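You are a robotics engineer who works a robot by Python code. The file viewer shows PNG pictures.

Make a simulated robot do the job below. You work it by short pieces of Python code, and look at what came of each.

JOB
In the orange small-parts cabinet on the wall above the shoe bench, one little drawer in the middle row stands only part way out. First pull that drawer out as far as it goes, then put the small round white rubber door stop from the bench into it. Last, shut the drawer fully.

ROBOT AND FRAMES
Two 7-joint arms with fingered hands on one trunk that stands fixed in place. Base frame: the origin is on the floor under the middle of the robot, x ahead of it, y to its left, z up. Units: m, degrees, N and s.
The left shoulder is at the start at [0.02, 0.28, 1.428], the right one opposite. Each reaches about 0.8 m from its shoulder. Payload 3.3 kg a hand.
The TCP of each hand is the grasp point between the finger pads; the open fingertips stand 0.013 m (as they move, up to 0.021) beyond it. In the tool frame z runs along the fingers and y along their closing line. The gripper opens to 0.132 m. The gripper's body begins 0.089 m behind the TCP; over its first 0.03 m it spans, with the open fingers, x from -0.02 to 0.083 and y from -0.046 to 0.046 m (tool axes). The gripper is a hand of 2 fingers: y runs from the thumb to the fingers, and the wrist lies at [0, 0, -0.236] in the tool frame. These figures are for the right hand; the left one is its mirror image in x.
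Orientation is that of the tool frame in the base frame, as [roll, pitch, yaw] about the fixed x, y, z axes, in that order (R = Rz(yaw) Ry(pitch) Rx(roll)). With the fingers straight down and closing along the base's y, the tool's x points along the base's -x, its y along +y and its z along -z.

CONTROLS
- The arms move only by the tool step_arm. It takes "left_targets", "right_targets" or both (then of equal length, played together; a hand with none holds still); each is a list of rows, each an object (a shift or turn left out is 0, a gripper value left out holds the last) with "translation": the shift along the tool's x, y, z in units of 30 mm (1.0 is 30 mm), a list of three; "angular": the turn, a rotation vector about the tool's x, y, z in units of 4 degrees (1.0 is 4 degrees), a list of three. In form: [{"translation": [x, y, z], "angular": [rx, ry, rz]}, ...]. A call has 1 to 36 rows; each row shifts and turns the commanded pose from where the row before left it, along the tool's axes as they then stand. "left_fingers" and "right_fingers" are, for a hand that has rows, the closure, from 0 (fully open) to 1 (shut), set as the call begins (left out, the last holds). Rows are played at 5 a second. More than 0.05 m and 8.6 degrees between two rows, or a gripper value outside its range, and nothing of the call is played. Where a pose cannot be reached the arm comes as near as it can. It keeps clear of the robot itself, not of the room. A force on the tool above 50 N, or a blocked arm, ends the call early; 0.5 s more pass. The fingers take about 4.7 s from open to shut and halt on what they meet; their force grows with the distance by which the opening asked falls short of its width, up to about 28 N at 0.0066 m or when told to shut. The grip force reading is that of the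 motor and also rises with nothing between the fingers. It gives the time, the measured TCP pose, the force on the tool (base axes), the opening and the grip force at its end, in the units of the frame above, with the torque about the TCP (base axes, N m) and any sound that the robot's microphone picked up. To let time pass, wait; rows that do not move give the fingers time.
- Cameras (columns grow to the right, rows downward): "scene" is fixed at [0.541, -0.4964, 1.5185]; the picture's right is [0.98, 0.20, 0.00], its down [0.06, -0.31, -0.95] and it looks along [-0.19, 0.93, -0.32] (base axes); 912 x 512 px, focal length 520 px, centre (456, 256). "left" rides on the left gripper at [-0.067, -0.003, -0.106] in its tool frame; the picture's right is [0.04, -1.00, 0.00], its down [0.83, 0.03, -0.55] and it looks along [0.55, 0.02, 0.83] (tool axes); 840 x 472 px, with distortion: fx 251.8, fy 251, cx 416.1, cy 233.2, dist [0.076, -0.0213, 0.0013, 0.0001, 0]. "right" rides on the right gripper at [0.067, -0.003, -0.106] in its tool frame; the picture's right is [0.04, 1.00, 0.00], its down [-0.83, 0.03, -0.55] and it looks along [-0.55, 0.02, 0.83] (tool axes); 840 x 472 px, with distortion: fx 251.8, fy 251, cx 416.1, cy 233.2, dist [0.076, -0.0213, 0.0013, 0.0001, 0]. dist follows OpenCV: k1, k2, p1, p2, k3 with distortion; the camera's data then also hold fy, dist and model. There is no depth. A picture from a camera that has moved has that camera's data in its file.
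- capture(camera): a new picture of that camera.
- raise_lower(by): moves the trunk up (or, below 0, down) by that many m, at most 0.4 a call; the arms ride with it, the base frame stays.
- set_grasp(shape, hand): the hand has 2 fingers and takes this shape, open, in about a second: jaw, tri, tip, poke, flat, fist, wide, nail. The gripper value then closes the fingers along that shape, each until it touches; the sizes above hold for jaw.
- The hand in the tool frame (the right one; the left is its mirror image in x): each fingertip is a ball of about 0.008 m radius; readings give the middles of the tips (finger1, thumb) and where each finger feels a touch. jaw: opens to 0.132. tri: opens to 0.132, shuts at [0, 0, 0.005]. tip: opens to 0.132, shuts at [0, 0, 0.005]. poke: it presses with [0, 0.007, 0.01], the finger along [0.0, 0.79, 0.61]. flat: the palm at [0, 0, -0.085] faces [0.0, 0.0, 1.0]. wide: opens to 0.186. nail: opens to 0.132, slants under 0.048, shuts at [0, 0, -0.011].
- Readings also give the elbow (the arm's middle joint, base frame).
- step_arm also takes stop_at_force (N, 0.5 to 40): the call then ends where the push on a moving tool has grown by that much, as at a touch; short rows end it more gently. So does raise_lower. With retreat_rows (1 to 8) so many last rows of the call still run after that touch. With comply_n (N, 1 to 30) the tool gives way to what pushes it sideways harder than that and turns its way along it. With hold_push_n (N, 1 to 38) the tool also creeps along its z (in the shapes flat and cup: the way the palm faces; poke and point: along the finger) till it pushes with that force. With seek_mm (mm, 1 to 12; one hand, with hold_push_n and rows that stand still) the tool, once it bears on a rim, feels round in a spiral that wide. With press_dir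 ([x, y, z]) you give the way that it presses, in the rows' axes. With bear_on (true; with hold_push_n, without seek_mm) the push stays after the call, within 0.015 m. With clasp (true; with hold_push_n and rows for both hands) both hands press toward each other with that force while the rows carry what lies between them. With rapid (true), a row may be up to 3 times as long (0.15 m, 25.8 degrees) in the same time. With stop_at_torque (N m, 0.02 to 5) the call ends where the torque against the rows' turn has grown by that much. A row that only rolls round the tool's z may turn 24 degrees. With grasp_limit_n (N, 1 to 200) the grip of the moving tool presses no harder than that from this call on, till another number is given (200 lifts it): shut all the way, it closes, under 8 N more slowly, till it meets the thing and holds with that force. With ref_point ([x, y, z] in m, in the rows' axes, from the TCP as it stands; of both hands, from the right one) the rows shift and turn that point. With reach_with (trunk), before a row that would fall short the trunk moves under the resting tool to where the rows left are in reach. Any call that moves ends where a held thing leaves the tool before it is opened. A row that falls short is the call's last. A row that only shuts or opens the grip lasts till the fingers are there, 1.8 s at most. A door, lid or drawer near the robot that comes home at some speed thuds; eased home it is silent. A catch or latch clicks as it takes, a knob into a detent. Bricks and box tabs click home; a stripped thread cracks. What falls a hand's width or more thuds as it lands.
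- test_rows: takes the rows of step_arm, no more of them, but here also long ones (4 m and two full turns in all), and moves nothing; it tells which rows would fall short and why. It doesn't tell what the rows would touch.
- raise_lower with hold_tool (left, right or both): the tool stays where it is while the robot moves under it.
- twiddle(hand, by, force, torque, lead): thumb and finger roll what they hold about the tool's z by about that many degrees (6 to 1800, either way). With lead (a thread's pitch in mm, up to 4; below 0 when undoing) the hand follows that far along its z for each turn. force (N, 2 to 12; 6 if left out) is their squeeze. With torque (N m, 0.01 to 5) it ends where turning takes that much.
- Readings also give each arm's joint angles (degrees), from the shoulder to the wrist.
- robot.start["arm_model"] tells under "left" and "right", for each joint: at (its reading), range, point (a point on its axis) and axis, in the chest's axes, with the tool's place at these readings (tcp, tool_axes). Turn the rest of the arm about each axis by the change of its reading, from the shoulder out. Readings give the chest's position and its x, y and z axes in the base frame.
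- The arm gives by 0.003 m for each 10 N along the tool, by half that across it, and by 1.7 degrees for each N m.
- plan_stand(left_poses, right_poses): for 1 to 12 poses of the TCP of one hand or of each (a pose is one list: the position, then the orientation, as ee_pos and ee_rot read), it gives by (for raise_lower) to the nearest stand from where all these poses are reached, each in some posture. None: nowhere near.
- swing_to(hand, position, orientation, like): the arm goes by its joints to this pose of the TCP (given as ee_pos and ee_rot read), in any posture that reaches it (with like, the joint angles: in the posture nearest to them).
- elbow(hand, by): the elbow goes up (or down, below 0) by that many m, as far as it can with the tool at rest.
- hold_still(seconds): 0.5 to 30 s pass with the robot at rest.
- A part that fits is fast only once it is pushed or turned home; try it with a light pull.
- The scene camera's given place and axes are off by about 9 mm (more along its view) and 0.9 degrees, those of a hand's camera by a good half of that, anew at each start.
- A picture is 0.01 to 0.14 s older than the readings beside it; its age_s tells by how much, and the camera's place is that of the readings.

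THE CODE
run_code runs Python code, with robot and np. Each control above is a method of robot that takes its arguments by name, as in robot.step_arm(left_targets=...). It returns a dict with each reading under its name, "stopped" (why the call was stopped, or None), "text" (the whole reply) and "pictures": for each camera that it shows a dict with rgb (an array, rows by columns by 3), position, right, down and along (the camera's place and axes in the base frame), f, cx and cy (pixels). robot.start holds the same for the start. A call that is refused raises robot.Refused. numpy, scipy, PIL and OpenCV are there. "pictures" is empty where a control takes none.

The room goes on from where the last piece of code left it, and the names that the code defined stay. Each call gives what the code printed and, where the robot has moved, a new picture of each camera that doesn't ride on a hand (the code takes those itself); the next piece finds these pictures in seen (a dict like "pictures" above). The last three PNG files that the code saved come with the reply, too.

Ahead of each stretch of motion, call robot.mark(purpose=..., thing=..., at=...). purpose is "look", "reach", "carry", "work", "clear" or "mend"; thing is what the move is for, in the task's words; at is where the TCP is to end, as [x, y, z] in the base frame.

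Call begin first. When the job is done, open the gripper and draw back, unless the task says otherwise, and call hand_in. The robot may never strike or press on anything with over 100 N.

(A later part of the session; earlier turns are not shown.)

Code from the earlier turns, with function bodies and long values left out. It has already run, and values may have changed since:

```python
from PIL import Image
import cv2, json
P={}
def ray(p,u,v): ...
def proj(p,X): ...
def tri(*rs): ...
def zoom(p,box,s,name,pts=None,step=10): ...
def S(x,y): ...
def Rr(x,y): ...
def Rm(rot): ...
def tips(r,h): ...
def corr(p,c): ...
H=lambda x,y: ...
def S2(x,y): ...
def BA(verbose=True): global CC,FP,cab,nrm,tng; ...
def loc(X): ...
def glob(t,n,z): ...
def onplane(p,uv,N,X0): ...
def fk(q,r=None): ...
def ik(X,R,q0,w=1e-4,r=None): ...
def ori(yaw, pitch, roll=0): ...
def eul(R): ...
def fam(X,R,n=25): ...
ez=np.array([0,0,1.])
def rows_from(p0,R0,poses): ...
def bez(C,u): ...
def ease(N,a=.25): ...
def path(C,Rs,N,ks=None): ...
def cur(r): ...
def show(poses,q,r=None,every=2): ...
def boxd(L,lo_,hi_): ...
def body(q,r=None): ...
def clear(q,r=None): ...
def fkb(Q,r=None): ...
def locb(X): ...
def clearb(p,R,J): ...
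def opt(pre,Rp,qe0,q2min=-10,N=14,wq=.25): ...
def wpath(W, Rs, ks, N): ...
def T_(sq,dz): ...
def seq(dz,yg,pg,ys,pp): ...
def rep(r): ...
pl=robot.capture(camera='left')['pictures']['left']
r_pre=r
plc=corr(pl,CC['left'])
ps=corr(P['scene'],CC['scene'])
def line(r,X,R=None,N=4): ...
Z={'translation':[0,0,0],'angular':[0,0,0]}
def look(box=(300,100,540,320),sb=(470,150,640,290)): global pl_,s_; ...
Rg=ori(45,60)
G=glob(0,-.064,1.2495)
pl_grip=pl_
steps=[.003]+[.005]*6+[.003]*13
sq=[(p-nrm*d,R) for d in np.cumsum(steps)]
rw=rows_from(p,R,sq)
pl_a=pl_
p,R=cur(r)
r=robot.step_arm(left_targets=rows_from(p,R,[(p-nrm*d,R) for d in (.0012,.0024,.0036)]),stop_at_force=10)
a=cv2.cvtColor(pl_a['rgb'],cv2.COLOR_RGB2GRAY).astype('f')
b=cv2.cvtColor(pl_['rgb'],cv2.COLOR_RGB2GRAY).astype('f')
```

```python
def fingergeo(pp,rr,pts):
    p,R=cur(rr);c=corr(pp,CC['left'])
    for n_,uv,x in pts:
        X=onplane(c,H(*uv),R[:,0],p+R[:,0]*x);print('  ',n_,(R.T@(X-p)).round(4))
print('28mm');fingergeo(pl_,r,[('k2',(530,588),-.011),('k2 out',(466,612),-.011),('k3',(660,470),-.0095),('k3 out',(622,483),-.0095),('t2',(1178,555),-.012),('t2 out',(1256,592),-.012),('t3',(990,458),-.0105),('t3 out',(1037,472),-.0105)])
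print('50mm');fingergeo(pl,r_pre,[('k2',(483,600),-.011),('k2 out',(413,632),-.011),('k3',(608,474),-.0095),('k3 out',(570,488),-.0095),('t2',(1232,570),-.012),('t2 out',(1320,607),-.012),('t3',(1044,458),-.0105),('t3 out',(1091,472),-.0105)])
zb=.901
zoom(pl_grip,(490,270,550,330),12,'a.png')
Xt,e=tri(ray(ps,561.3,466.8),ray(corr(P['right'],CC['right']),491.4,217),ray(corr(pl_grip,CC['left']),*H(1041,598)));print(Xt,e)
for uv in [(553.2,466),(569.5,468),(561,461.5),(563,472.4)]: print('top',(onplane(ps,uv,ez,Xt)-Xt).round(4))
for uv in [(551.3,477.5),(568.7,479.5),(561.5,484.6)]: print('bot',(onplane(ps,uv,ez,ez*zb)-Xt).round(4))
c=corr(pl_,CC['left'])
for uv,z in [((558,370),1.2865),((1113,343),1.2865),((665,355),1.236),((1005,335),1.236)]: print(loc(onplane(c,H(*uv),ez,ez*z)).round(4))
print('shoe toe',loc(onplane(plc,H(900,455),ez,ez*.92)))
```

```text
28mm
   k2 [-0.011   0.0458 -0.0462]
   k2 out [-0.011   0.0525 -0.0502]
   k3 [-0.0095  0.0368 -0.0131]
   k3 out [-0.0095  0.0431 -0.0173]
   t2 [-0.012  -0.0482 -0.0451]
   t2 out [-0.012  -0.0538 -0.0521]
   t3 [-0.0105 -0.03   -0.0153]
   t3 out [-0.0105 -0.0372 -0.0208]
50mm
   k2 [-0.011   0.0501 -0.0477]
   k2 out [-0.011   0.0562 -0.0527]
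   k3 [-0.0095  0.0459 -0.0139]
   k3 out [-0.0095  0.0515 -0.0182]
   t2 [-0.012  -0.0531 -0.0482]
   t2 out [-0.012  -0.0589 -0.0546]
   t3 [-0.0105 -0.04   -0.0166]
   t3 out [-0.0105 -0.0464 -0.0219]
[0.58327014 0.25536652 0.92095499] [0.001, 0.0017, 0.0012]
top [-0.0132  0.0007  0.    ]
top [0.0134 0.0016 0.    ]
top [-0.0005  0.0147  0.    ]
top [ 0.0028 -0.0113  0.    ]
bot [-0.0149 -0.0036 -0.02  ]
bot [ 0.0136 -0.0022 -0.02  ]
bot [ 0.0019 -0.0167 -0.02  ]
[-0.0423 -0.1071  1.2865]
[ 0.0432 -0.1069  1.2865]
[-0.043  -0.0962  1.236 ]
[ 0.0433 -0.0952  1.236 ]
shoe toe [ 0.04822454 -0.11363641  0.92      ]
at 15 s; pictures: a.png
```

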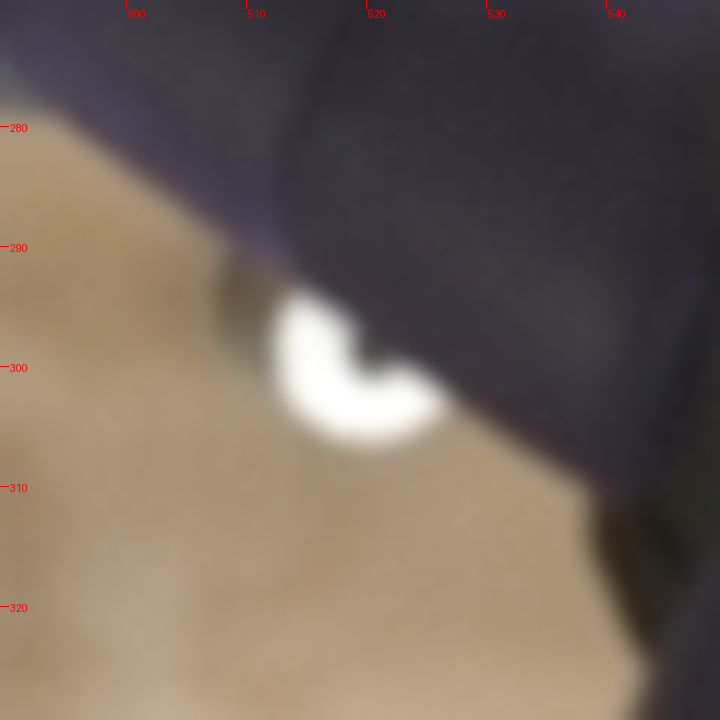

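```python
from scipy.optimize import minimize
def handpts(w):
    a=(w-.028)/.022
    L=lambda u,v:np.array(u)*(1-a)+np.array(v)*a
    F=[L([.0215,.005],[.0327,.005]),L([.0368,-.0131],[.0459,-.0139]),L([.047,-.0446],[.0514,-.046]),np.array([.03,-.095])]
    Tm=[L([-.022,.004],[-.0342,.005]),L([-.030,-.0153],[-.04,-.0166]),L([-.0494,-.0435],[-.0545,-.0466]),np.array([-.03,-.095])]
    P_=[];Rr_=[]
    for C,rad in((F,.0085),(Tm,.0092)):
        for i in range(3):
            for u in np.linspace(0,1,7 if i<2 else 10):
                P_.append([0,*(C[i]*(1-u)+C[i+1]*u)]);Rr_.append(rad+(.001 if i==2 else 0))
        for k in C[1:3]:
            for th in np.linspace(0,2*np.pi,12,endpoint=False):
                for x in(-1,1): P_.append([x*(rad+.0013),k[0]+rad*np.cos(th),k[1]+rad*np.sin(th)]);Rr_.append(0)
    for y in np.linspace(-.026,.026,5):
        for z in(-.107,-.13): P_.append([0,y,z]);Rr_.append(.024)
    P_.append([-.07,-.003,-.11]);Rr_.append(.02)
    return np.array(P_),np.array(Rr_)
BOX={'front':([-.047,-.1105,1.232],[.0475,-.107,1.2865]),'L':([-.047,-.11,1.232],[-.0425,.03,1.2865]),'R':([.043,-.11,1.232],[.0475,.03,1.2865]),
'cabup':([-.27,0,1.291],[.37,.15,1.362]),'cabL':([-.27,0,1.16],[-.048,.15,1.362]),'cabR':([.048,0,1.16],[.37,.15,1.362]),'tabup':([-.0155,-.0215,1.308],[.016,0,1.315]),'tab':([-.0155,-.132,1.242],[.016,-.11,1.25])}
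def sdb(L,b):
    a,c=map(np.array,b);q=np.abs(L-(a+c)/2)-(c-a)/2
    return np.linalg.norm(np.maximum(q,0),axis=-1)+np.minimum(q.max(-1),0)
HP={w:handpts(w) for w in(.026,.035,.05)}
def hclear(p,R,w,full=False):
    P_,Rr_=HP[w];L=locb(p+P_@R.T)
    d={k:(sdb(L,b)-Rr_).min() for k,b in BOX.items()}
    return {k:round(v*1000,1) for k,v in d.items()} if full else min(d.values())
for pitch in(50,55,60,65):
    for yaw in(0,-5,-10,-15,-20):
        R=ori(yaw,pitch)
        f=lambda x:-hclear(glob(x[0],x[1],1.249)-R[:,2]*.005,R,.035)
        s=min((minimize(f,x0,method='Nelder-Mead',options={'xatol':1e-4,'fatol':1e-5}) for x0 in([.015,-.045],[.02,-.04])),key=lambda s:s.fun)
        X=glob(*s.x,1.249)-R[:,2]*.005
        W=X-R[:,2]*.236
        print(pitch,yaw,s.x.round(4),round(-s.fun*1000,1),'wrist',loc(W).round(3),'reach',np.linalg.norm(W-fk(r['left_joint angles'],r)[2][1]).round(3))
```

```text
50 0 [ 0.0198 -0.0405] -4.1 wrist [-0.089 -0.15   1.434] reach 0.505
50 -5 [ 0.0201 -0.0393] -2.6 wrist [-0.098 -0.139  1.434] reach 0.512
50 -10 [ 0.0197 -0.0325] -1.5 wrist [-0.107 -0.122  1.434] reach 0.525
50 -15 [ 0.0215 -0.0376] -0.8 wrist [-0.112 -0.115  1.434] reach 0.529
50 -20 [ 0.0215 -0.0391] -2.0 wrist [-0.119 -0.105  1.434] reach 0.537
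55 0 [ 0.0182 -0.0276] -2.4 wrist [-0.079 -0.126  1.446] reach 0.534
55 -5 [ 0.0183 -0.0402] -1.3 wrist [-0.087 -0.129  1.446] reach 0.529
55 -10 [ 0.0198 -0.0395] -0.5 wrist [-0.093 -0.119  1.446] reach 0.536
55 -15 [ 0.0182 -0.0393] -0.6 wrist [-0.101 -0.109  1.446] reach 0.543
55 -20 [ 0.0179 -0.0409] -1.8 wrist [-0.107 -0.1    1.446] reach 0.549
60 0 [ 0.0147 -0.042 ] -1.6 wrist [-0.07  -0.127  1.458] reach 0.54
60 -5 [ 0.0166 -0.0411] -0.9 wrist [-0.076 -0.119  1.458] reach 0.546
60 -10 [ 0.0166 -0.0378] 0.5 wrist [-0.082 -0.107  1.458] reach 0.554
60 -15 [ 0.0161 -0.0406] -0.4 wrist [-0.088 -0.101  1.458] reach 0.557
60 -20 [ 0.0149 -0.0432] -1.3 wrist [-0.094 -0.094  1.458] reach 0.562
65 0 [ 0.0129 -0.0453] -0.9 wrist [-0.059 -0.117  1.467] reach 0.556
65 -5 [ 0.0139 -0.047 ] -0.1 wrist [-0.064 -0.113  1.467] reach 0.559
65 -10 [ 0.0156 -0.041 ] 1.4 wrist [-0.068 -0.1    1.467] reach 0.569
65 -15 [ 0.0148 -0.0452] 0.0 wrist [-0.073 -0.096  1.467] reach 0.57
65 -20 [ 0.0146 -0.0457] -0.6 wrist [-0.078 -0.089  1.467] reach 0.575
at 15 s; pictures: none, as the robot has not moved
```

```python
HP[.031]=handpts(.031)
sh=fk(r['left_joint angles'],r)[2][1]
for zc_ in(1.255,1.259,1.265):
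  for pitch,yaw in[(50,45),(60,45),(50,0),(50,-5),(50,-10),(50,-15),(55,0),(55,-5),(55,-10),(60,5),(60,0),(60,-5),(60,-10)]:
        R=ori(yaw,pitch)
        f=lambda x:-hclear(glob(x[0],x[1],zc_)-R[:,2]*.005,R,.031)
        s=min((minimize(f,x0,method='Nelder-Mead',options={'xatol':1e-4,'fatol':1e-5}) for x0 in([.005,-.045],[.02,-.04])),key=lambda s:s.fun)
        X=glob(*s.x,zc_)-R[:,2]*.005
        W=X-R[:,2]*.236
        print(zc_,pitch,yaw,s.x.round(4),round(-s.fun*1000,1),'wrist',loc(W).round(3),'reach',np.linalg.norm(W-sh).round(3),[float(v) for v in hclear(X,R,.031,1).values()])
```

```text
1.255 50 45 [ 0.006 -0.047] -9.9 wrist [ 0.006 -0.202  1.44 ] reach 0.504 [15.9, -4.8, -9.9, 50.0, 47.9, 41.7, 44.8, 44.7]
1.255 60 45 [ 0.005 -0.045] -10.6 wrist [ 0.005 -0.165  1.464] reach 0.541 [27.7, -4.5, -10.6, 30.1, 43.4, 40.1, 39.4, 50.0]
1.255 50 0 [ 0.0182 -0.0425] -1.5 wrist [-0.091 -0.152  1.44 ] reach 0.505 [-1.1, -1.5, -1.5, 19.1, 22.3, 44.6, 17.5, 31.4]
1.255 50 -5 [ 0.02   -0.0399] -1.0 wrist [-0.098 -0.14   1.44 ] reach 0.514 [-0.9, -1.0, -1.0, 11.9, 17.9, 39.8, 12.8, 31.9]
1.255 50 -10 [ 0.0202 -0.0345] 0.3 wrist [-0.106 -0.124  1.44 ] reach 0.525 [1.3, 0.3, 0.4, 2.1, 10.8, 35.4, 10.9, 32.5]
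1.255 50 -15 [ 0.0224 -0.0363] -0.4 wrist [-0.112 -0.114  1.44 ] reach 0.533 [-0.4, 2.6, -0.0, -0.4, 11.1, 32.1, 7.9, 31.3]
1.255 55 0 [ 0.0163 -0.0339] -0.8 wrist [-0.081 -0.132  1.452] reach 0.531 [5.9, -0.8, -0.8, 7.9, 13.4, 41.6, 12.3, 39.0]
1.255 55 -5 [ 0.0175 -0.0443] 0.2 wrist [-0.088 -0.133  1.452] reach 0.527 [0.2, 0.2, 0.5, 14.0, 19.9, 44.1, 12.0, 29.3]
1.255 55 -10 [ 0.0188 -0.0378] 1.8 wrist [-0.094 -0.117  1.452] reach 0.539 [2.1, 1.8, 1.8, 3.3, 12.7, 38.0, 8.2, 32.9]
1.255 60 5 [ 0.0124 -0.0444] -0.3 wrist [-0.065 -0.137  1.464] reach 0.537 [2.1, -0.3, -0.3, 20.1, 22.1, 40.6, 17.0, 33.9]
1.255 60 0 [ 0.014  -0.0415] 0.3 wrist [-0.071 -0.127  1.464] reach 0.543 [2.9, 0.3, 0.4, 12.8, 17.2, 37.9, 11.7, 34.1]
1.255 60 -5 [ 0.0109 -0.0447] 0.3 wrist [-0.081 -0.122  1.464] reach 0.544 [1.4, 0.3, 5.9, 11.9, 16.1, 42.1, 13.0, 28.6]
1.255 60 -10 [ 0.0156 -0.0394] 2.7 wrist [-0.083 -0.109  1.464] reach 0.555 [2.7, 3.2, 3.9, 2.7, 12.2, 36.2, 7.0, 32.4]
1.259 50 45 [ 0.005 -0.045] -10.1 wrist [ 0.005 -0.2    1.444] reach 0.506 [19.9, -4.4, -10.1, 46.1, 45.6, 40.2, 40.6, 47.8]
1.259 60 45 [ 0.0011 -0.0739] -6.4 wrist [ 1.000e-03 -1.940e-01  1.468e+00] reach 0.519 [4.5, -6.4, -6.4, 57.5, 69.9, 68.6, 59.9, 27.3]
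1.259 50 0 [ 0.0148 -0.0478] -0.5 wrist [-0.095 -0.158  1.444] reach 0.501 [-0.5, -0.5, 1.9, 21.4, 25.8, 50.2, 20.1, 28.7]
1.259 50 -5 [ 0.0182 -0.0428] 0.2 wrist [-0.1   -0.143  1.444] reach 0.512 [0.2, 0.7, 0.8, 14.8, 19.4, 42.7, 12.7, 31.3]
1.259 50 -10 [ 0.017  -0.0367] 1.1 wrist [-0.11  -0.126  1.444] reach 0.524 [1.8, 1.1, 3.7, 4.2, 10.3, 39.2, 11.0, 33.9]
1.259 50 -15 [ 0.0206 -0.0422] 0.2 wrist [-0.113 -0.12   1.444] reach 0.529 [0.2, 3.8, 1.8, 5.6, 14.6, 36.4, 6.6, 29.2]
1.259 55 0 [ 0.0145 -0.0468] 0.0 wrist [-0.083 -0.145  1.456] reach 0.521 [0.0, 1.1, 1.0, 19.4, 23.3, 50.0, 16.1, 31.0]
1.259 55 -5 [ 0.0163 -0.041 ] 1.8 wrist [-0.089 -0.13   1.456] reach 0.532 [2.8, 1.8, 1.8, 10.6, 16.3, 43.6, 9.9, 33.6]
1.259 55 -10 [ 0.0171 -0.038 ] 3.4 wrist [-0.096 -0.118  1.456] reach 0.541 [3.4, 3.7, 3.5, 3.5, 11.6, 39.6, 7.1, 34.4]
1.259 60 5 [ 0.0111 -0.0258] 1.0 wrist [-0.066 -0.118  1.468] reach 0.554 [19.9, 1.0, 1.0, 1.5, 6.0, 32.0, 14.0, 50.3]
1.259 60 0 [ 0.0118 -0.0454] 2.6 wrist [-0.073 -0.131  1.468] reach 0.541 [3.4, 2.6, 2.6, 16.7, 19.4, 43.8, 13.5, 32.5]
1.259 60 -5 [ 0.0127 -0.039 ] 4.1 wrist [-0.079 -0.117  1.468] reach 0.551 [6.6, 4.1, 4.1, 6.2, 12.2, 39.2, 9.6, 35.8]
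1.259 60 -10 [ 0.0144 -0.0414] 4.7 wrist [-0.084 -0.111  1.468] reach 0.554 [4.7, 5.1, 5.0, 4.7, 12.8, 40.2, 6.1, 32.6]
1.265 50 45 [ 0.0018 -0.0483] -5.4 wrist [ 0.002 -0.203  1.45 ] reach 0.505 [20.7, -5.4, -5.4, 45.8, 46.8, 44.6, 38.8, 47.4]
1.265 60 45 [ 0.0021 -0.0557] -3.7 wrist [ 0.002 -0.176  1.474] reach 0.536 [23.3, -3.7, -3.7, 44.6, 53.3, 51.1, 41.4, 45.2]
1.265 50 0 [ 0.014  -0.0436] 2.7 wrist [-0.095 -0.153  1.45 ] reach 0.507 [3.2, 2.7, 2.7, 14.9, 21.6, 48.8, 16.1, 35.1]
1.265 50 -5 [ 0.0151 -0.0387] 3.9 wrist [-0.103 -0.139  1.45 ] reach 0.517 [5.3, 3.9, 3.9, 8.2, 14.2, 43.7, 12.2, 36.9]
1.265 50 -10 [ 0.0159 -0.0376] 4.7 wrist [-0.111 -0.127  1.45 ] reach 0.526 [5.8, 4.7, 4.7, 5.1, 10.5, 40.5, 9.7, 36.6]
1.265 50 -15 [ 0.0107 -0.0404] 3.8 wrist [-0.123 -0.118  1.45 ] reach 0.53 [3.8, 3.8, 11.7, 3.8, 7.3, 44.5, 13.0, 33.4]
1.265 55 0 [ 0.0119 -0.0513] 3.6 wrist [-0.086 -0.149  1.462] reach 0.519 [4.7, 3.6, 3.6, 20.9, 26.6, 54.5, 17.7, 30.8]
1.265 55 -5 [ 0.0125 -0.0383] 5.5 wrist [-0.093 -0.127  1.462] reach 0.535 [8.7, 5.5, 5.5, 6.9, 12.2, 45.9, 11.8, 38.3]
1.265 55 -10 [ 0.0124 -0.0411] 6.6 wrist [-0.101 -0.121  1.462] reach 0.539 [6.6, 6.7, 8.2, 6.6, 11.5, 45.2, 10.1, 34.7]
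1.265 60 5 [ 0.0093 -0.0325] 2.8 wrist [-0.068 -0.125  1.474] reach 0.55 [17.7, 2.8, 2.8, 5.7, 9.8, 40.2, 14.8, 47.4]
1.265 60 0 [ 0.01  -0.053] 4.4 wrist [-0.075 -0.138  1.474] reach 0.537 [6.3, 4.4, 4.4, 21.3, 25.9, 53.1, 16.9, 30.5]
1.265 60 -5 [ 0.0105 -0.0392] 6.2 wrist [-0.082 -0.117  1.474] reach 0.553 [11.1, 6.2, 6.2, 6.4, 11.3, 43.8, 10.8, 38.5]
1.265 60 -10 [ 0.0109 -0.0453] 8.4 wrist [-0.088 -0.115  1.474] reach 0.553 [8.7, 8.4, 8.5, 8.5, 14.0, 47.8, 8.4, 32.9]
at 15 s; pictures: none, as the robot has not moved
```

```python
p,R=cur(r);p=p-nrm*.002
STOP=np.array([.583,.2545,.923])
Rs=ori(-25,57);Gs=STOP-[0,0,.006]-Rs[:,2]*.005;preS=Gs-Rs[:,2]*.04+[0,0,.005]
sq2=path([p,glob(0,-.23,1.247),glob(.09,-.24,1.12),preS-Rs[:,2]*.04+[0,0,.03],preS],[R,ori(42,60),ori(15,60),ori(-15,58),Rs],19,[0,.04,.22,.6,1])
print([round(hclear(a,b,.05)*1000) for a,b in sq2])
rw2=rows_from(p,R,sq2);print(max(np.linalg.norm(x['translation'])*.03 for x in rw2),max(np.linalg.norm(x['angular'])*4 for x in rw2))
Rpl=ori(-10,57);Gp=glob(.0155,-.040,1.26)-Rpl[:,2]*.005
Rov=ori(-10,46);ov=glob(.008,-.06,1.319)
back=path([Gs,Gs+[0,0,.15],glob(.16,-.2,1.3),glob(.1,-.15,1.335),ov],[Rs,Rs,Rov,Rov],10,[0,.2,.75,1])+[(Gp,Rpl),(ov,Rov)]
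print([round(hclear(a,b,.026)*1000) for a,b in back])
print(robot.test_rows(left_targets=rows_from(p,R,sq2+[(Gs,Rs)]+back))['text'])
q=show(sq2,np.array(r['left_joint angles']),r=r,every=3);show(back,q,r=r,every=1);
```

```text
[8, 8, 11, 21, 33, 44, 56, 66, 79, 86, 89, 97, 110, 125, 142, 155, 164, 170, 172]
0.025995911250943603 9.96309963099631
[192, 156, 106, 77, 68, 43, 20, 23, 19, 10, 5, 10]
left hand would fall short: row 31, 32 (row 31: joint 3 at its end (1 is at the shoulder); short by 0.057 m and 11.0 degrees; another posture of the arm reaches the last pose; with reach_with the robot looks for a place from which the rows are in reach)
left fingertips at the last pose, as now bent (base frame): [[0.581, 0.491, 1.317], [0.573, 0.449, 1.317]]
0 tcp [ 1.000e-03 -1.310e-01  1.247e+00] cam [ 0.    -0.114  1.384] j6 [-0.   -0.25  1.45] j5 [-0.05 -0.3   1.48] el [-0.08 -0.49  1.45] [145. -15. 128.  73.  47.  47. -30.] 0.0
3 tcp [ 0.007 -0.17   1.237] cam [ 0.011 -0.153  1.374] j6 [-0.02 -0.28  1.44] j5 [-0.06 -0.33  1.48] el [-0.07 -0.53  1.46] [149. -21. 125.  87.  53.  36. -45.] 0.0
6 tcp [ 0.04  -0.212  1.184] cam [ 0.05  -0.199  1.321] j6 [-0.03 -0.31  1.39] j5 [-0.07 -0.34  1.43] el [-0.07 -0.54  1.46] [151. -23. 131. 102.  54.  22. -71.] 0.0
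9 tcp [ 0.078 -0.226  1.118] cam [ 0.089 -0.218  1.255] j6 [-0.02 -0.3   1.32] j5 [-0.06 -0.32  1.37] el [-0.05 -0.51  1.44] [143. -21. 134. 105.  56.   9. -88.] 0.0
12 tcp [ 0.112 -0.225  1.048] cam [ 0.122 -0.22   1.185] j6 [-0.   -0.28  1.25] j5 [-0.04 -0.3   1.31] el [-0.03 -0.48  1.4 ] [132. -19. 138. 101.  54.  -0. -95.] 0.0
15 tcp [ 0.137 -0.219  0.983] cam [ 0.147 -0.215  1.12 ] j6 [ 0.02 -0.27  1.18] j5 [-0.01 -0.28  1.24] el [-0.02 -0.45  1.35] [121. -16. 141.  93.  51.  -5. -97.] 0.0
18 tcp [ 0.145 -0.216  0.96 ] cam [ 0.154 -0.213  1.097] j6 [ 0.02 -0.26  1.16] j5 [-0.01 -0.27  1.22] el [-0.01 -0.44  1.33] [117. -14. 142.  89.  50.  -7. -97.] 0.0
0 tcp [ 0.165 -0.208  0.935] cam [ 0.175 -0.205  1.073] j6 [ 0.04 -0.25  1.13] j5 [ 0.01 -0.26  1.2 ] el [-0.01 -0.43  1.31] [112. -14. 144.  81.  46.  -6. -94.] 0.0
1 tcp [ 0.165 -0.208  0.977] cam [ 0.174 -0.205  1.114] j6 [ 0.04 -0.25  1.18] j5 [ 0.01 -0.26  1.24] el [-0.02 -0.44  1.34] [118. -14. 143.  83.  49.  -2. -93.] 0.0
2 tcp [ 0.163 -0.206  1.047] cam [ 0.17  -0.203  1.184] j6 [ 0.04 -0.25  1.24] j5 [ 0.   -0.27  1.3 ] el [-0.03 -0.45  1.38] [127. -15. 141.  85.  53.   4. -91.] 0.0
3 tcp [ 0.158 -0.201  1.116] cam [ 0.16  -0.201  1.254] j6 [ 0.03 -0.26  1.31] j5 [-0.01 -0.28  1.36] el [-0.05 -0.47  1.41] [135. -15. 139.  86.  55.   8. -87.] 0.0
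4 tcp [ 0.148 -0.192  1.185] cam [ 0.144 -0.195  1.322] j6 [ 0.02 -0.26  1.37] j5 [-0.03 -0.29  1.41] el [-0.07 -0.48  1.44] [143. -14. 138.  84.  56.  14. -81.] 0.0
5 tcp [ 0.13  -0.175  1.25 ] cam [ 0.121 -0.181  1.387] j6 [-0.   -0.26  1.43] j5 [-0.06 -0.29  1.46] el [-0.09 -0.48  1.46] [148. -10. 137.  78.  58.  21. -77.] 0.0
6 tcp [ 0.096 -0.144  1.301] cam [ 0.083 -0.153  1.438] j6 [-0.04 -0.24  1.47] j5 [-0.1  -0.27  1.49] el [-0.13 -0.46  1.47] [151.  -3. 136.  69.  59.  28. -74.] 0.0
7 tcp [ 0.048 -0.099  1.321] cam [ 0.034 -0.108  1.458] j6 [-0.09 -0.19  1.49] j5 [-0.15 -0.22  1.5 ] el [-0.18 -0.42  1.46] [150.  11. 140.  54.  60.  39. -75.] 0.0
8 tcp [ 0.018 -0.07   1.321] cam [ 0.004 -0.079  1.457] j6 [-0.12 -0.16  1.49] j5 [-0.18 -0.19  1.49] el [-0.2  -0.39  1.44] [148.  19. 144.  45.  59.  46. -77.] 0.0
9 tcp [ 0.008 -0.06   1.319] cam [-0.006 -0.07   1.456] j6 [-0.13 -0.15  1.49] j5 [-0.19 -0.19  1.49] el [-0.21 -0.38  1.43] [146.  22. 147.  41.  58.  49. -78.] 0.0
10 tcp [ 0.013 -0.042  1.264] cam [ 0.021 -0.036  1.402] j6 [-0.1  -0.14  1.45] j5 [-0.16 -0.16  1.46] el [-0.19 -0.35  1.4 ] [137.  23. 147.  33.  62.  53. -72.] 0.0195
11 tcp [ 0.008 -0.06   1.319] cam [-0.006 -0.07   1.456] j6 [-0.13 -0.15  1.49] j5 [-0.19 -0.18  1.49] el [-0.21 -0.37  1.42] [144.  24. 145.  35.  65.  48. -71.] 0.0
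at 15 s; pictures: scene
```

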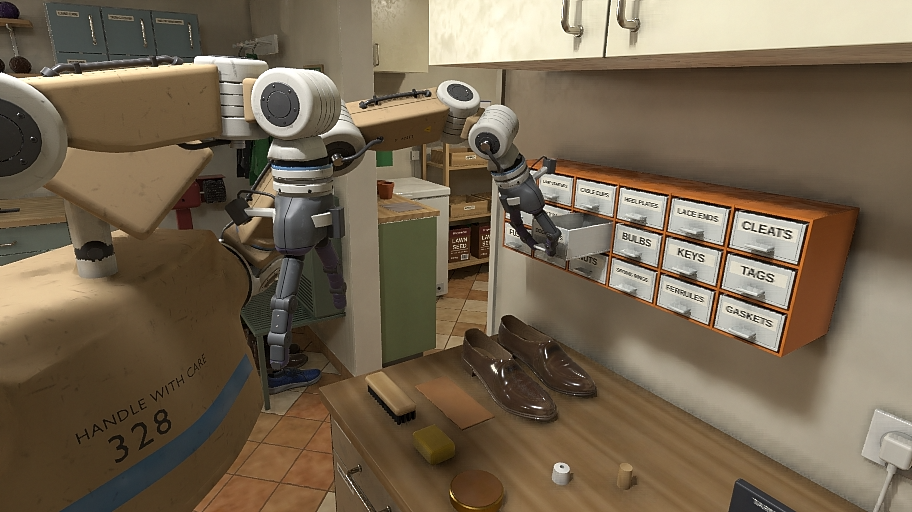

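```python
def best(R,zc_,w=.031):
    f=lambda x:-hclear(glob(x[0],x[1],zc_)-R[:,2]*.005,R,w)
    g=[(a,b) for a in np.arange(-.002,.022,.003) for b in np.arange(-.055,-.028,.003)]
    x0=np.array(min(g,key=f))
    s=minimize(f,x0,method='Nelder-Mead',options={'xatol':1e-4,'fatol':1e-5,'initial_simplex':[x0,x0+[.002,0],x0+[0,.002]]})
    return glob(*s.x,zc_)-R[:,2]*.005,-s.fun
for pitch in(50,55,60):
  for yaw in(0,10,20,30):
    out=[]
    for tot in(-6,-11,-16,-21):
        R_=ori(yaw,pitch,yaw-tot);X,c=best(R_,1.26);out.append((c,tot,X,R_))
    c,tot,X,R_=max(out,key=lambda o:o[0])
    q,e=ik(X,R_,np.array([140,10,138,45,55,50,-60.]),r=r);J=fk(q,r)[2]
    print(pitch,yaw,'roll',yaw-tot,'clr',round(c*1000,1),loc(X).round(4),'ytilt',np.degrees(np.arcsin(R_[2,1])).round(0),q.round(0),round(e,4),'j5',loc(J[4]).round(3))
```

```text
50 0 roll 6 clr 3.0 [ 0.013  -0.0318  1.2638] ytilt 4.0 [138.  18. 137.  40.  59.  40. -73.] 0.0 j5 [-0.154 -0.174  1.459]
50 10 roll 16 clr 2.9 [ 0.0059 -0.0319  1.2638] ytilt 10.0 [139.   9. 128.  50.  56.  34. -76.] 0.0 j5 [-0.134 -0.198  1.468]
50 20 roll 26 clr 2.6 [ 0.0033 -0.0319  1.2638] ytilt 16.0 [138.   3. 124.  54.  53.  33. -77.] 0.0 j5 [-0.108 -0.215  1.471]
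50 30 roll 36 clr 2.6 [ 5.0000e-04 -3.0700e-02  1.2638e+00] ytilt 22.0 [136.  -1. 121.  54.  51.  35. -77.] 0.0 j5 [-0.083 -0.225  1.472]
55 0 roll 6 clr 4.8 [ 0.0105 -0.0355  1.2641] ytilt 3.0 [136.  22. 147.  31.  57.  54. -72.] 0.0036 j5 [-0.15  -0.166  1.459]
55 10 roll 16 clr 3.5 [ 0.0077 -0.0338  1.2641] ytilt 9.0 [136.  16. 140.  35.  55.  51. -72.] 0.0 j5 [-0.131 -0.179  1.468]
55 20 roll 26 clr 2.6 [ 0.0025 -0.0332  1.2641] ytilt 15.0 [136.  11. 132.  38.  56.  47. -71.] 0.0 j5 [-0.112 -0.193  1.476]
55 30 roll 36 clr 2.7 [ 0.     -0.0331  1.2641] ytilt 20.0 [135.   8. 128.  38.  55.  49. -71.] 0.0 j5 [-0.09  -0.203  1.478]
60 0 roll 6 clr 5.6 [ 0.0086 -0.0386  1.2643] ytilt 3.0 [137.  20. 147.  33.  56.  58. -71.] 0.0173 j5 [-0.144 -0.171  1.462]
60 10 roll 16 clr 4.2 [ 0.0073 -0.036   1.2643] ytilt 8.0 [136.  18. 147.  32.  51.  60. -75.] 0.0097 j5 [-0.125 -0.177  1.466]
60 20 roll 26 clr 3.0 [ 0.0039 -0.0357  1.2643] ytilt 13.0 [135.  16. 147.  30.  46.  64. -78.] 0.0032 j5 [-0.107 -0.183  1.469]
60 30 roll 36 clr 2.7 [-5.0000e-04 -3.4700e-02  1.2643e+00] ytilt 17.0 [133.  15. 147.  28.  42.  68. -80.] 0.0001 j5 [-0.09  -0.188  1.469]
at 15 s; pictures: none, as the robot has not moved
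```

```python
sq2t=sq2[1::2]+[sq2[-1]]
CAND={}
for pitch,yaw in[(50,0),(50,-3),(52,0),(53,3),(54,6),(56,10),(58,18)]:
    out=[]
    for tot in(3,0,-3,-6,-9):
        R_=ori(yaw,pitch,yaw-tot);X,c=best(R_,1.26);out.append((c,tot,X,R_))
    c,tot,X,R_=max(out,key=lambda o:o[0]);CAND[pitch,yaw]=(X,R_)
    Rov=ori(yaw,46,yaw-tot)
    back=path([Gs,Gs+[0,0,.15],glob(.16,-.2,1.3),glob(.1,-.15,1.335),ov],[Rs,Rs,Rov],10,[0,.2,1])+path([ov,X],[Rov,R_],5)+[(X+nrm*.006,R_)]
    print(pitch,yaw,'roll',yaw-tot,'clr',round(c*1000,1),loc(X).round(4),robot.test_rows(left_targets=rows_from(p,R,sq2t+[(Gs,Rs)]+back))['text'].split('\n')[0][:140])
```

```text
50 0 roll 9 clr 3.1 [ 0.0116 -0.0326  1.2638] every row is in reach
50 -3 roll 6 clr 3.2 [ 0.0126 -0.0334  1.2638] every row is in reach
52 0 roll 6 clr 3.6 [ 0.0121 -0.0336  1.2639] every row is in reach
53 3 roll 9 clr 4.0 [ 0.01   -0.0337  1.264 ] every row is in reach
54 6 roll 9 clr 4.1 [ 0.0093 -0.0336  1.264 ] every row is in reach
56 10 roll 13 clr 4.8 [ 0.0077 -0.0343  1.2641] every row is in reach
58 18 roll 21 clr 4.0 [ 0.0039 -0.035   1.2642] every row is in reach
at 15 s; pictures: scene
```

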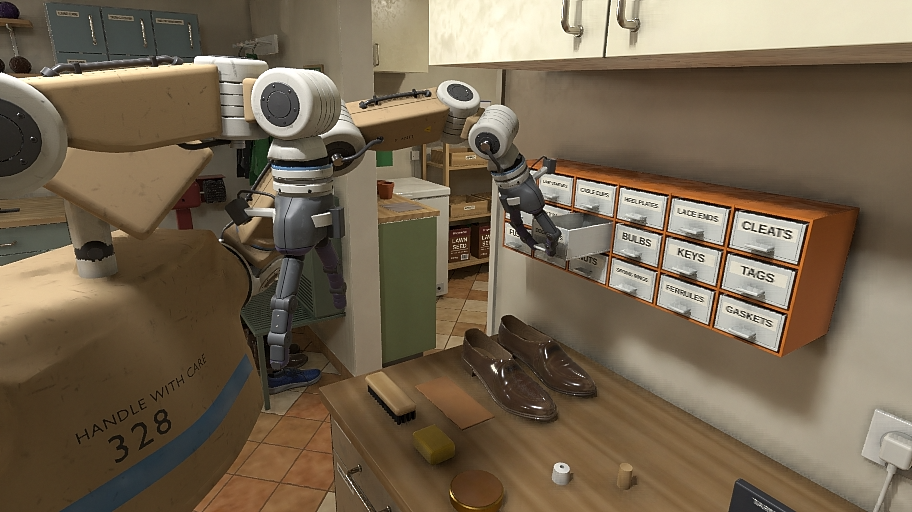

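```python
robot.mark(purpose='clear',thing='pull tab of the drawer',at=cur(r)[0].tolist())
r=robot.step_arm(left_targets=[Z],left_fingers=0.65);rep(r)
p,R=cur(r)
Rs=ori(-25,56);Gs=STOP-[0,0,.006]-Rs[:,2]*.005;preS=Gs-Rs[:,2]*.035+[0,0,.005]
sq2=path([p,glob(0,-.23,1.247),glob(.09,-.24,1.12),preS-Rs[:,2]*.04+[0,0,.03],preS],[R,ori(42,60),ori(15,60),ori(-15,58),Rs],19,[0,.03,.245,.6,1])
rw2=rows_from(p,R,sq2);mx=max(np.linalg.norm(x['angular'])*4 for x in rw2);tx=robot.test_rows(left_targets=rw2)['text'];print(mx,tx,[round(hclear(a,b,.05)*1000) for a,b in sq2])
if tx.startswith('every') and r['left_width']>.042:
    robot.mark(purpose='reach',thing='white rubber door stop',at=Gs.tolist())
    r=robot.step_arm(left_targets=rw2);rep(r)
    look(sb=(480,390,650,510))
    c=corr(pl_,CC['left']);pts=[STOP]+list(tips(r,'left'));print(proj(c,np.array(pts)),proj(ps,np.array(pts)))
    zoom(pl_,(320,140,520,280),7,'a.png',proj(c,np.array(pts)))
```

```text
t 16.2 stopped None | loc [-0.0018 -0.127   1.2494] rot [-179.7, 30.1, -134.9] w 0.0459 grip 0.1
 F(t,n,z) [-0.1  0.2 -0.6] tq [0.03, -0.03, 0.03] tips [[0.0006, 0.0309, 0.005], [0.0001, -0.0324, 0.0056]] [array([-0.0327, -0.125 ,  1.2446]), array([ 0.0306, -0.1242,  1.2447])]
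 q [145.1, -14.2, 128.1, 71.7, 46.8, 47.9, -29.5] j6 [-0.002 -0.251  1.455] j5 [-0.047 -0.298  1.483] el [-0.082 -0.489  1.452]
  left_mean force [1.94, 0.53, -0.03]
  right_mean force [0.05, 0.0, -0.25]
  left joints allow a turn about the tool's z of [160.0, -220.0]
8.409865458858679 every row is in reach
left fingertips at the last pose, as now bent (base frame): [[0.578, 0.289, 0.949], [0.551, 0.232, 0.949]] [7, 9, 12, 21, 35, 45, 57, 67, 80, 86, 89, 99, 112, 128, 146, 159, 168, 174, 176]
t 20.9 stopped None | loc [ 0.147  -0.2164  0.9535] rot [179.7, 33.6, 155.1] w 0.046 grip 0.1
 F(t,n,z) [ 0.6 -0.2  0.9] tq [0.06, 0.01, 0.01] tips [[0.0006, 0.0309, 0.005], [0.0001, -0.0324, 0.0056]] [array([ 0.1384, -0.1867,  0.9491]), array([ 0.1611, -0.2457,  0.9486])]
 q [115.2, -17.3, 138.3, 89.6, 52.3, -10.4, -95.4] j6 [ 0.024 -0.268  1.152] j5 [-0.003 -0.277  1.217] el [-0.004 -0.446  1.326]
  left joints allow a turn about the tool's z of [20.0, -270.0]
[[413.62603586 195.28741984]
 [352.48574934 231.34512144]
 [481.83354985 223.86374989]] [[561.23048023 466.80309891]
 [558.83268401 439.43162526]
 [542.30204203 460.03429464]]
at 21 s; pictures: scene, left.png, b.png, a.png
```

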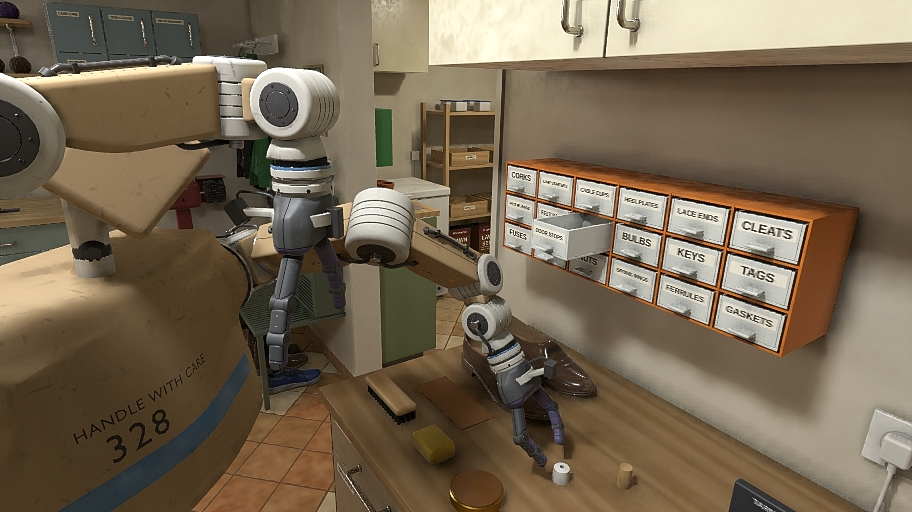

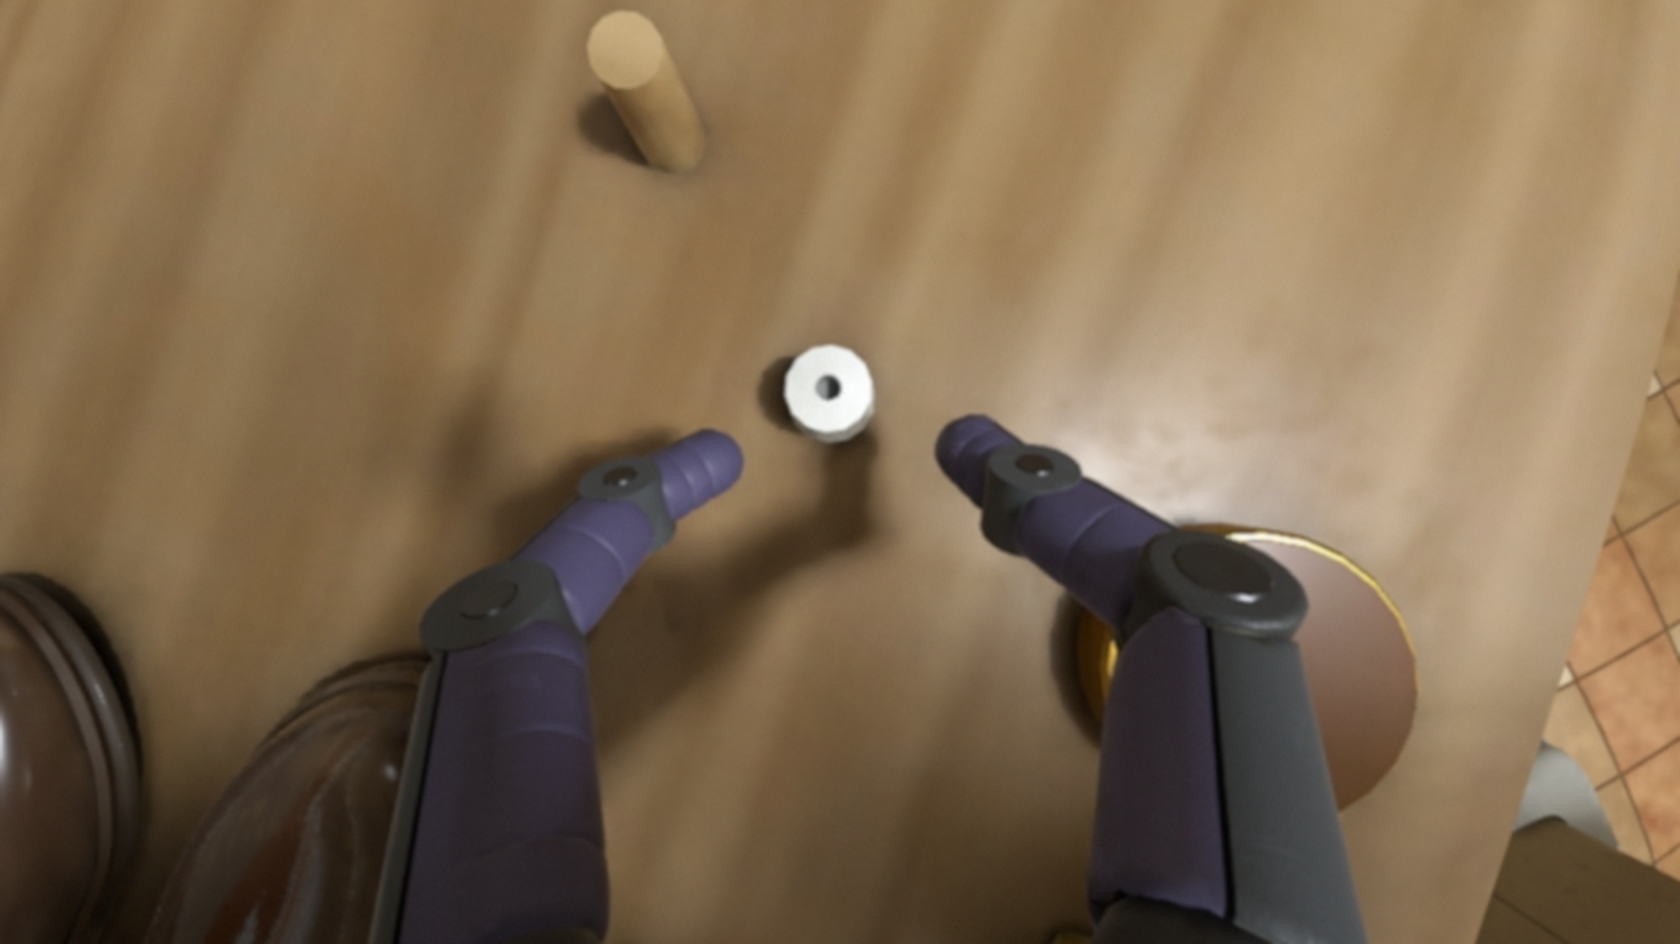

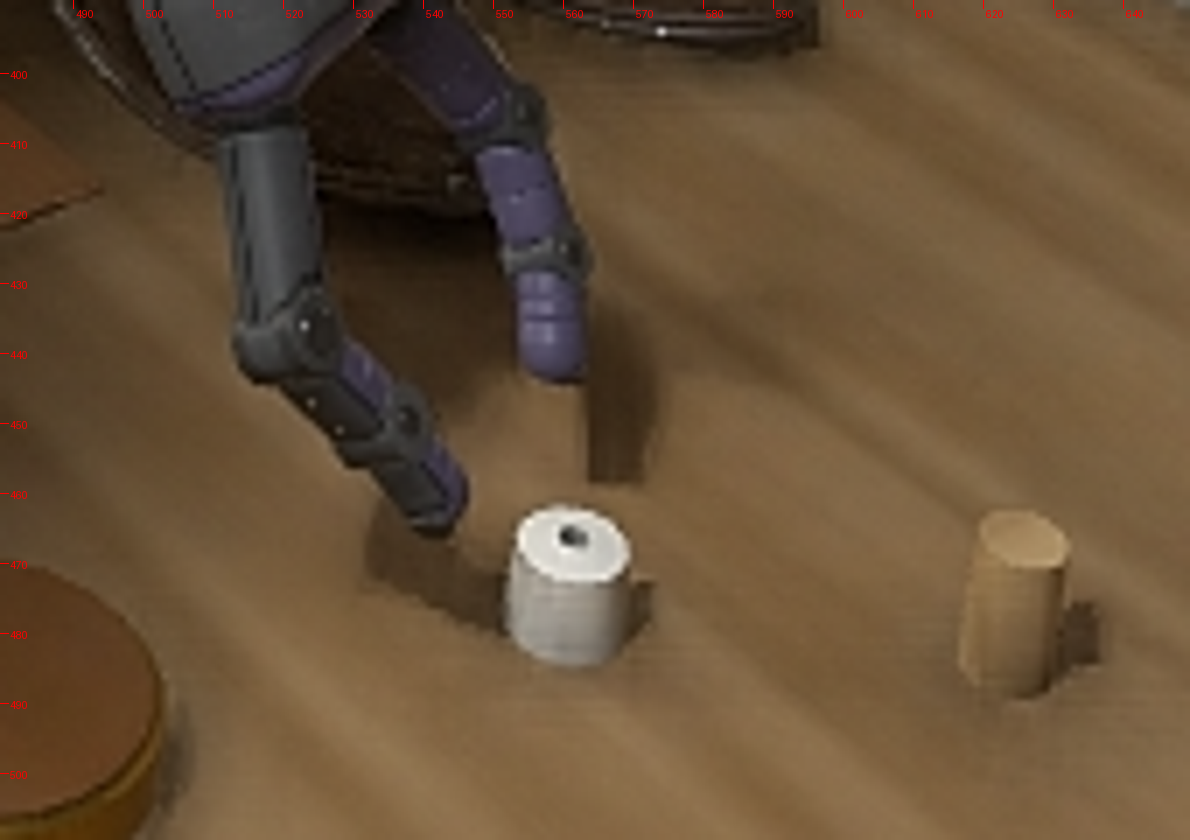

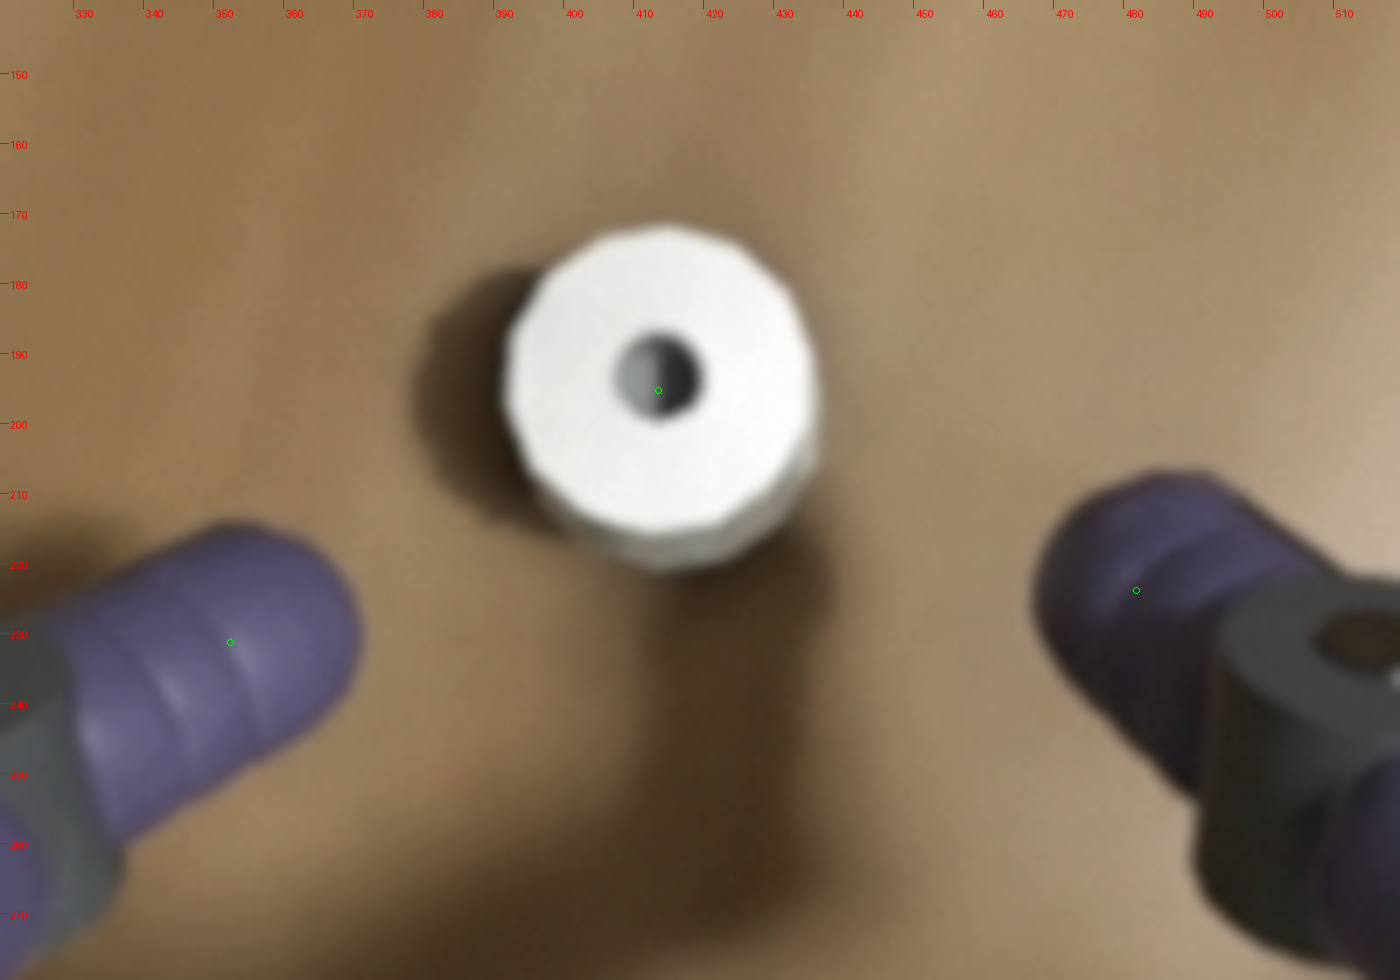

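```python
c=corr(pl_,CC['left']);t2=tips(r,'left')
ds=(np.array([(558.5,439.1),(541.4,460.5)])-proj(ps,t2)).mean(0);dl=(np.array([(355,229.7),(485,223.5)])-proj(c,t2)).mean(0)
print(ds,dl)
X1,e=tri(ray(ps,*(np.array([561.3,466.8])-ds)),ray(c,*(np.array([413.7,193.4])-dl*.8)));print(X1,e)
X2,e=tri(ray(ps,561.3,466.8),ray(c,413.7,193.4));print(X2,e)
STOP=(X1+X2)/2
print('diam',np.linalg.norm(onplane(c,(391.5,194),ez,STOP)-onplane(c,(436,193),ez,STOP)))
Gs=STOP-[0,0,.0055]-Rs@[.0003,-.0007,.005]
p,R=cur(r);print(Gs,R.T@(Gs-p))
robot.mark(purpose='reach',thing='white rubber door stop',at=Gs.tolist())
r=robot.step_arm(left_targets=line(r,Gs,Rs,5));rep(r);print('err',cur(r)[0]-Gs)
if r['stopped'] is None and np.linalg.norm(cur(r)[0]-Gs)<.002:
    r=robot.step_arm(left_targets=[Z],left_fingers=1.0,grasp_limit_n=8);rep(r)
look(sb=(480,390,650,510));zoom(pl_,(320,160,520,300),7,'a.png')
```

```text
[-0.61736302  0.06704005] [ 2.8403504  -1.00443567]
[0.58420036 0.25536779 0.92258558] [0.0, 0.0]
[0.58348396 0.25395811 0.92349609] [0.0004, 0.0004]
diam 0.02642152591950617
[0.5818294  0.25637388 0.92185378] [9.73856172e-05 2.09147507e-03 3.79410214e-02]
t 22.5 stopped None | loc [ 0.1657 -0.2098  0.9218] rot [-179.8, 34.3, 155.2] w 0.046 grip 0.0
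 F(t,n,z) [0.5 1.1 0.4] tq [0.02, 0.02, -0.03] tips [[0.0006, 0.0309, 0.005], [0.0001, -0.0324, 0.0056]] [array([ 0.1572, -0.18  ,  0.9172]), array([ 0.1797, -0.2391,  0.9172])]
 q [108.2, -17.3, 136.6, 81.2, 50.8, -12.3, -89.7] j6 [ 0.041 -0.259  1.121] j5 [ 0.016 -0.268  1.187] el [ 0.002 -0.437  1.292]
  left joints allow a turn about the tool's z of [20.0, -260.0]
err [-2.02939794e-03 -1.77388092e-03 -5.37794070e-05]
at 23 s; pictures: scene, left.png, b.png, a.png
```

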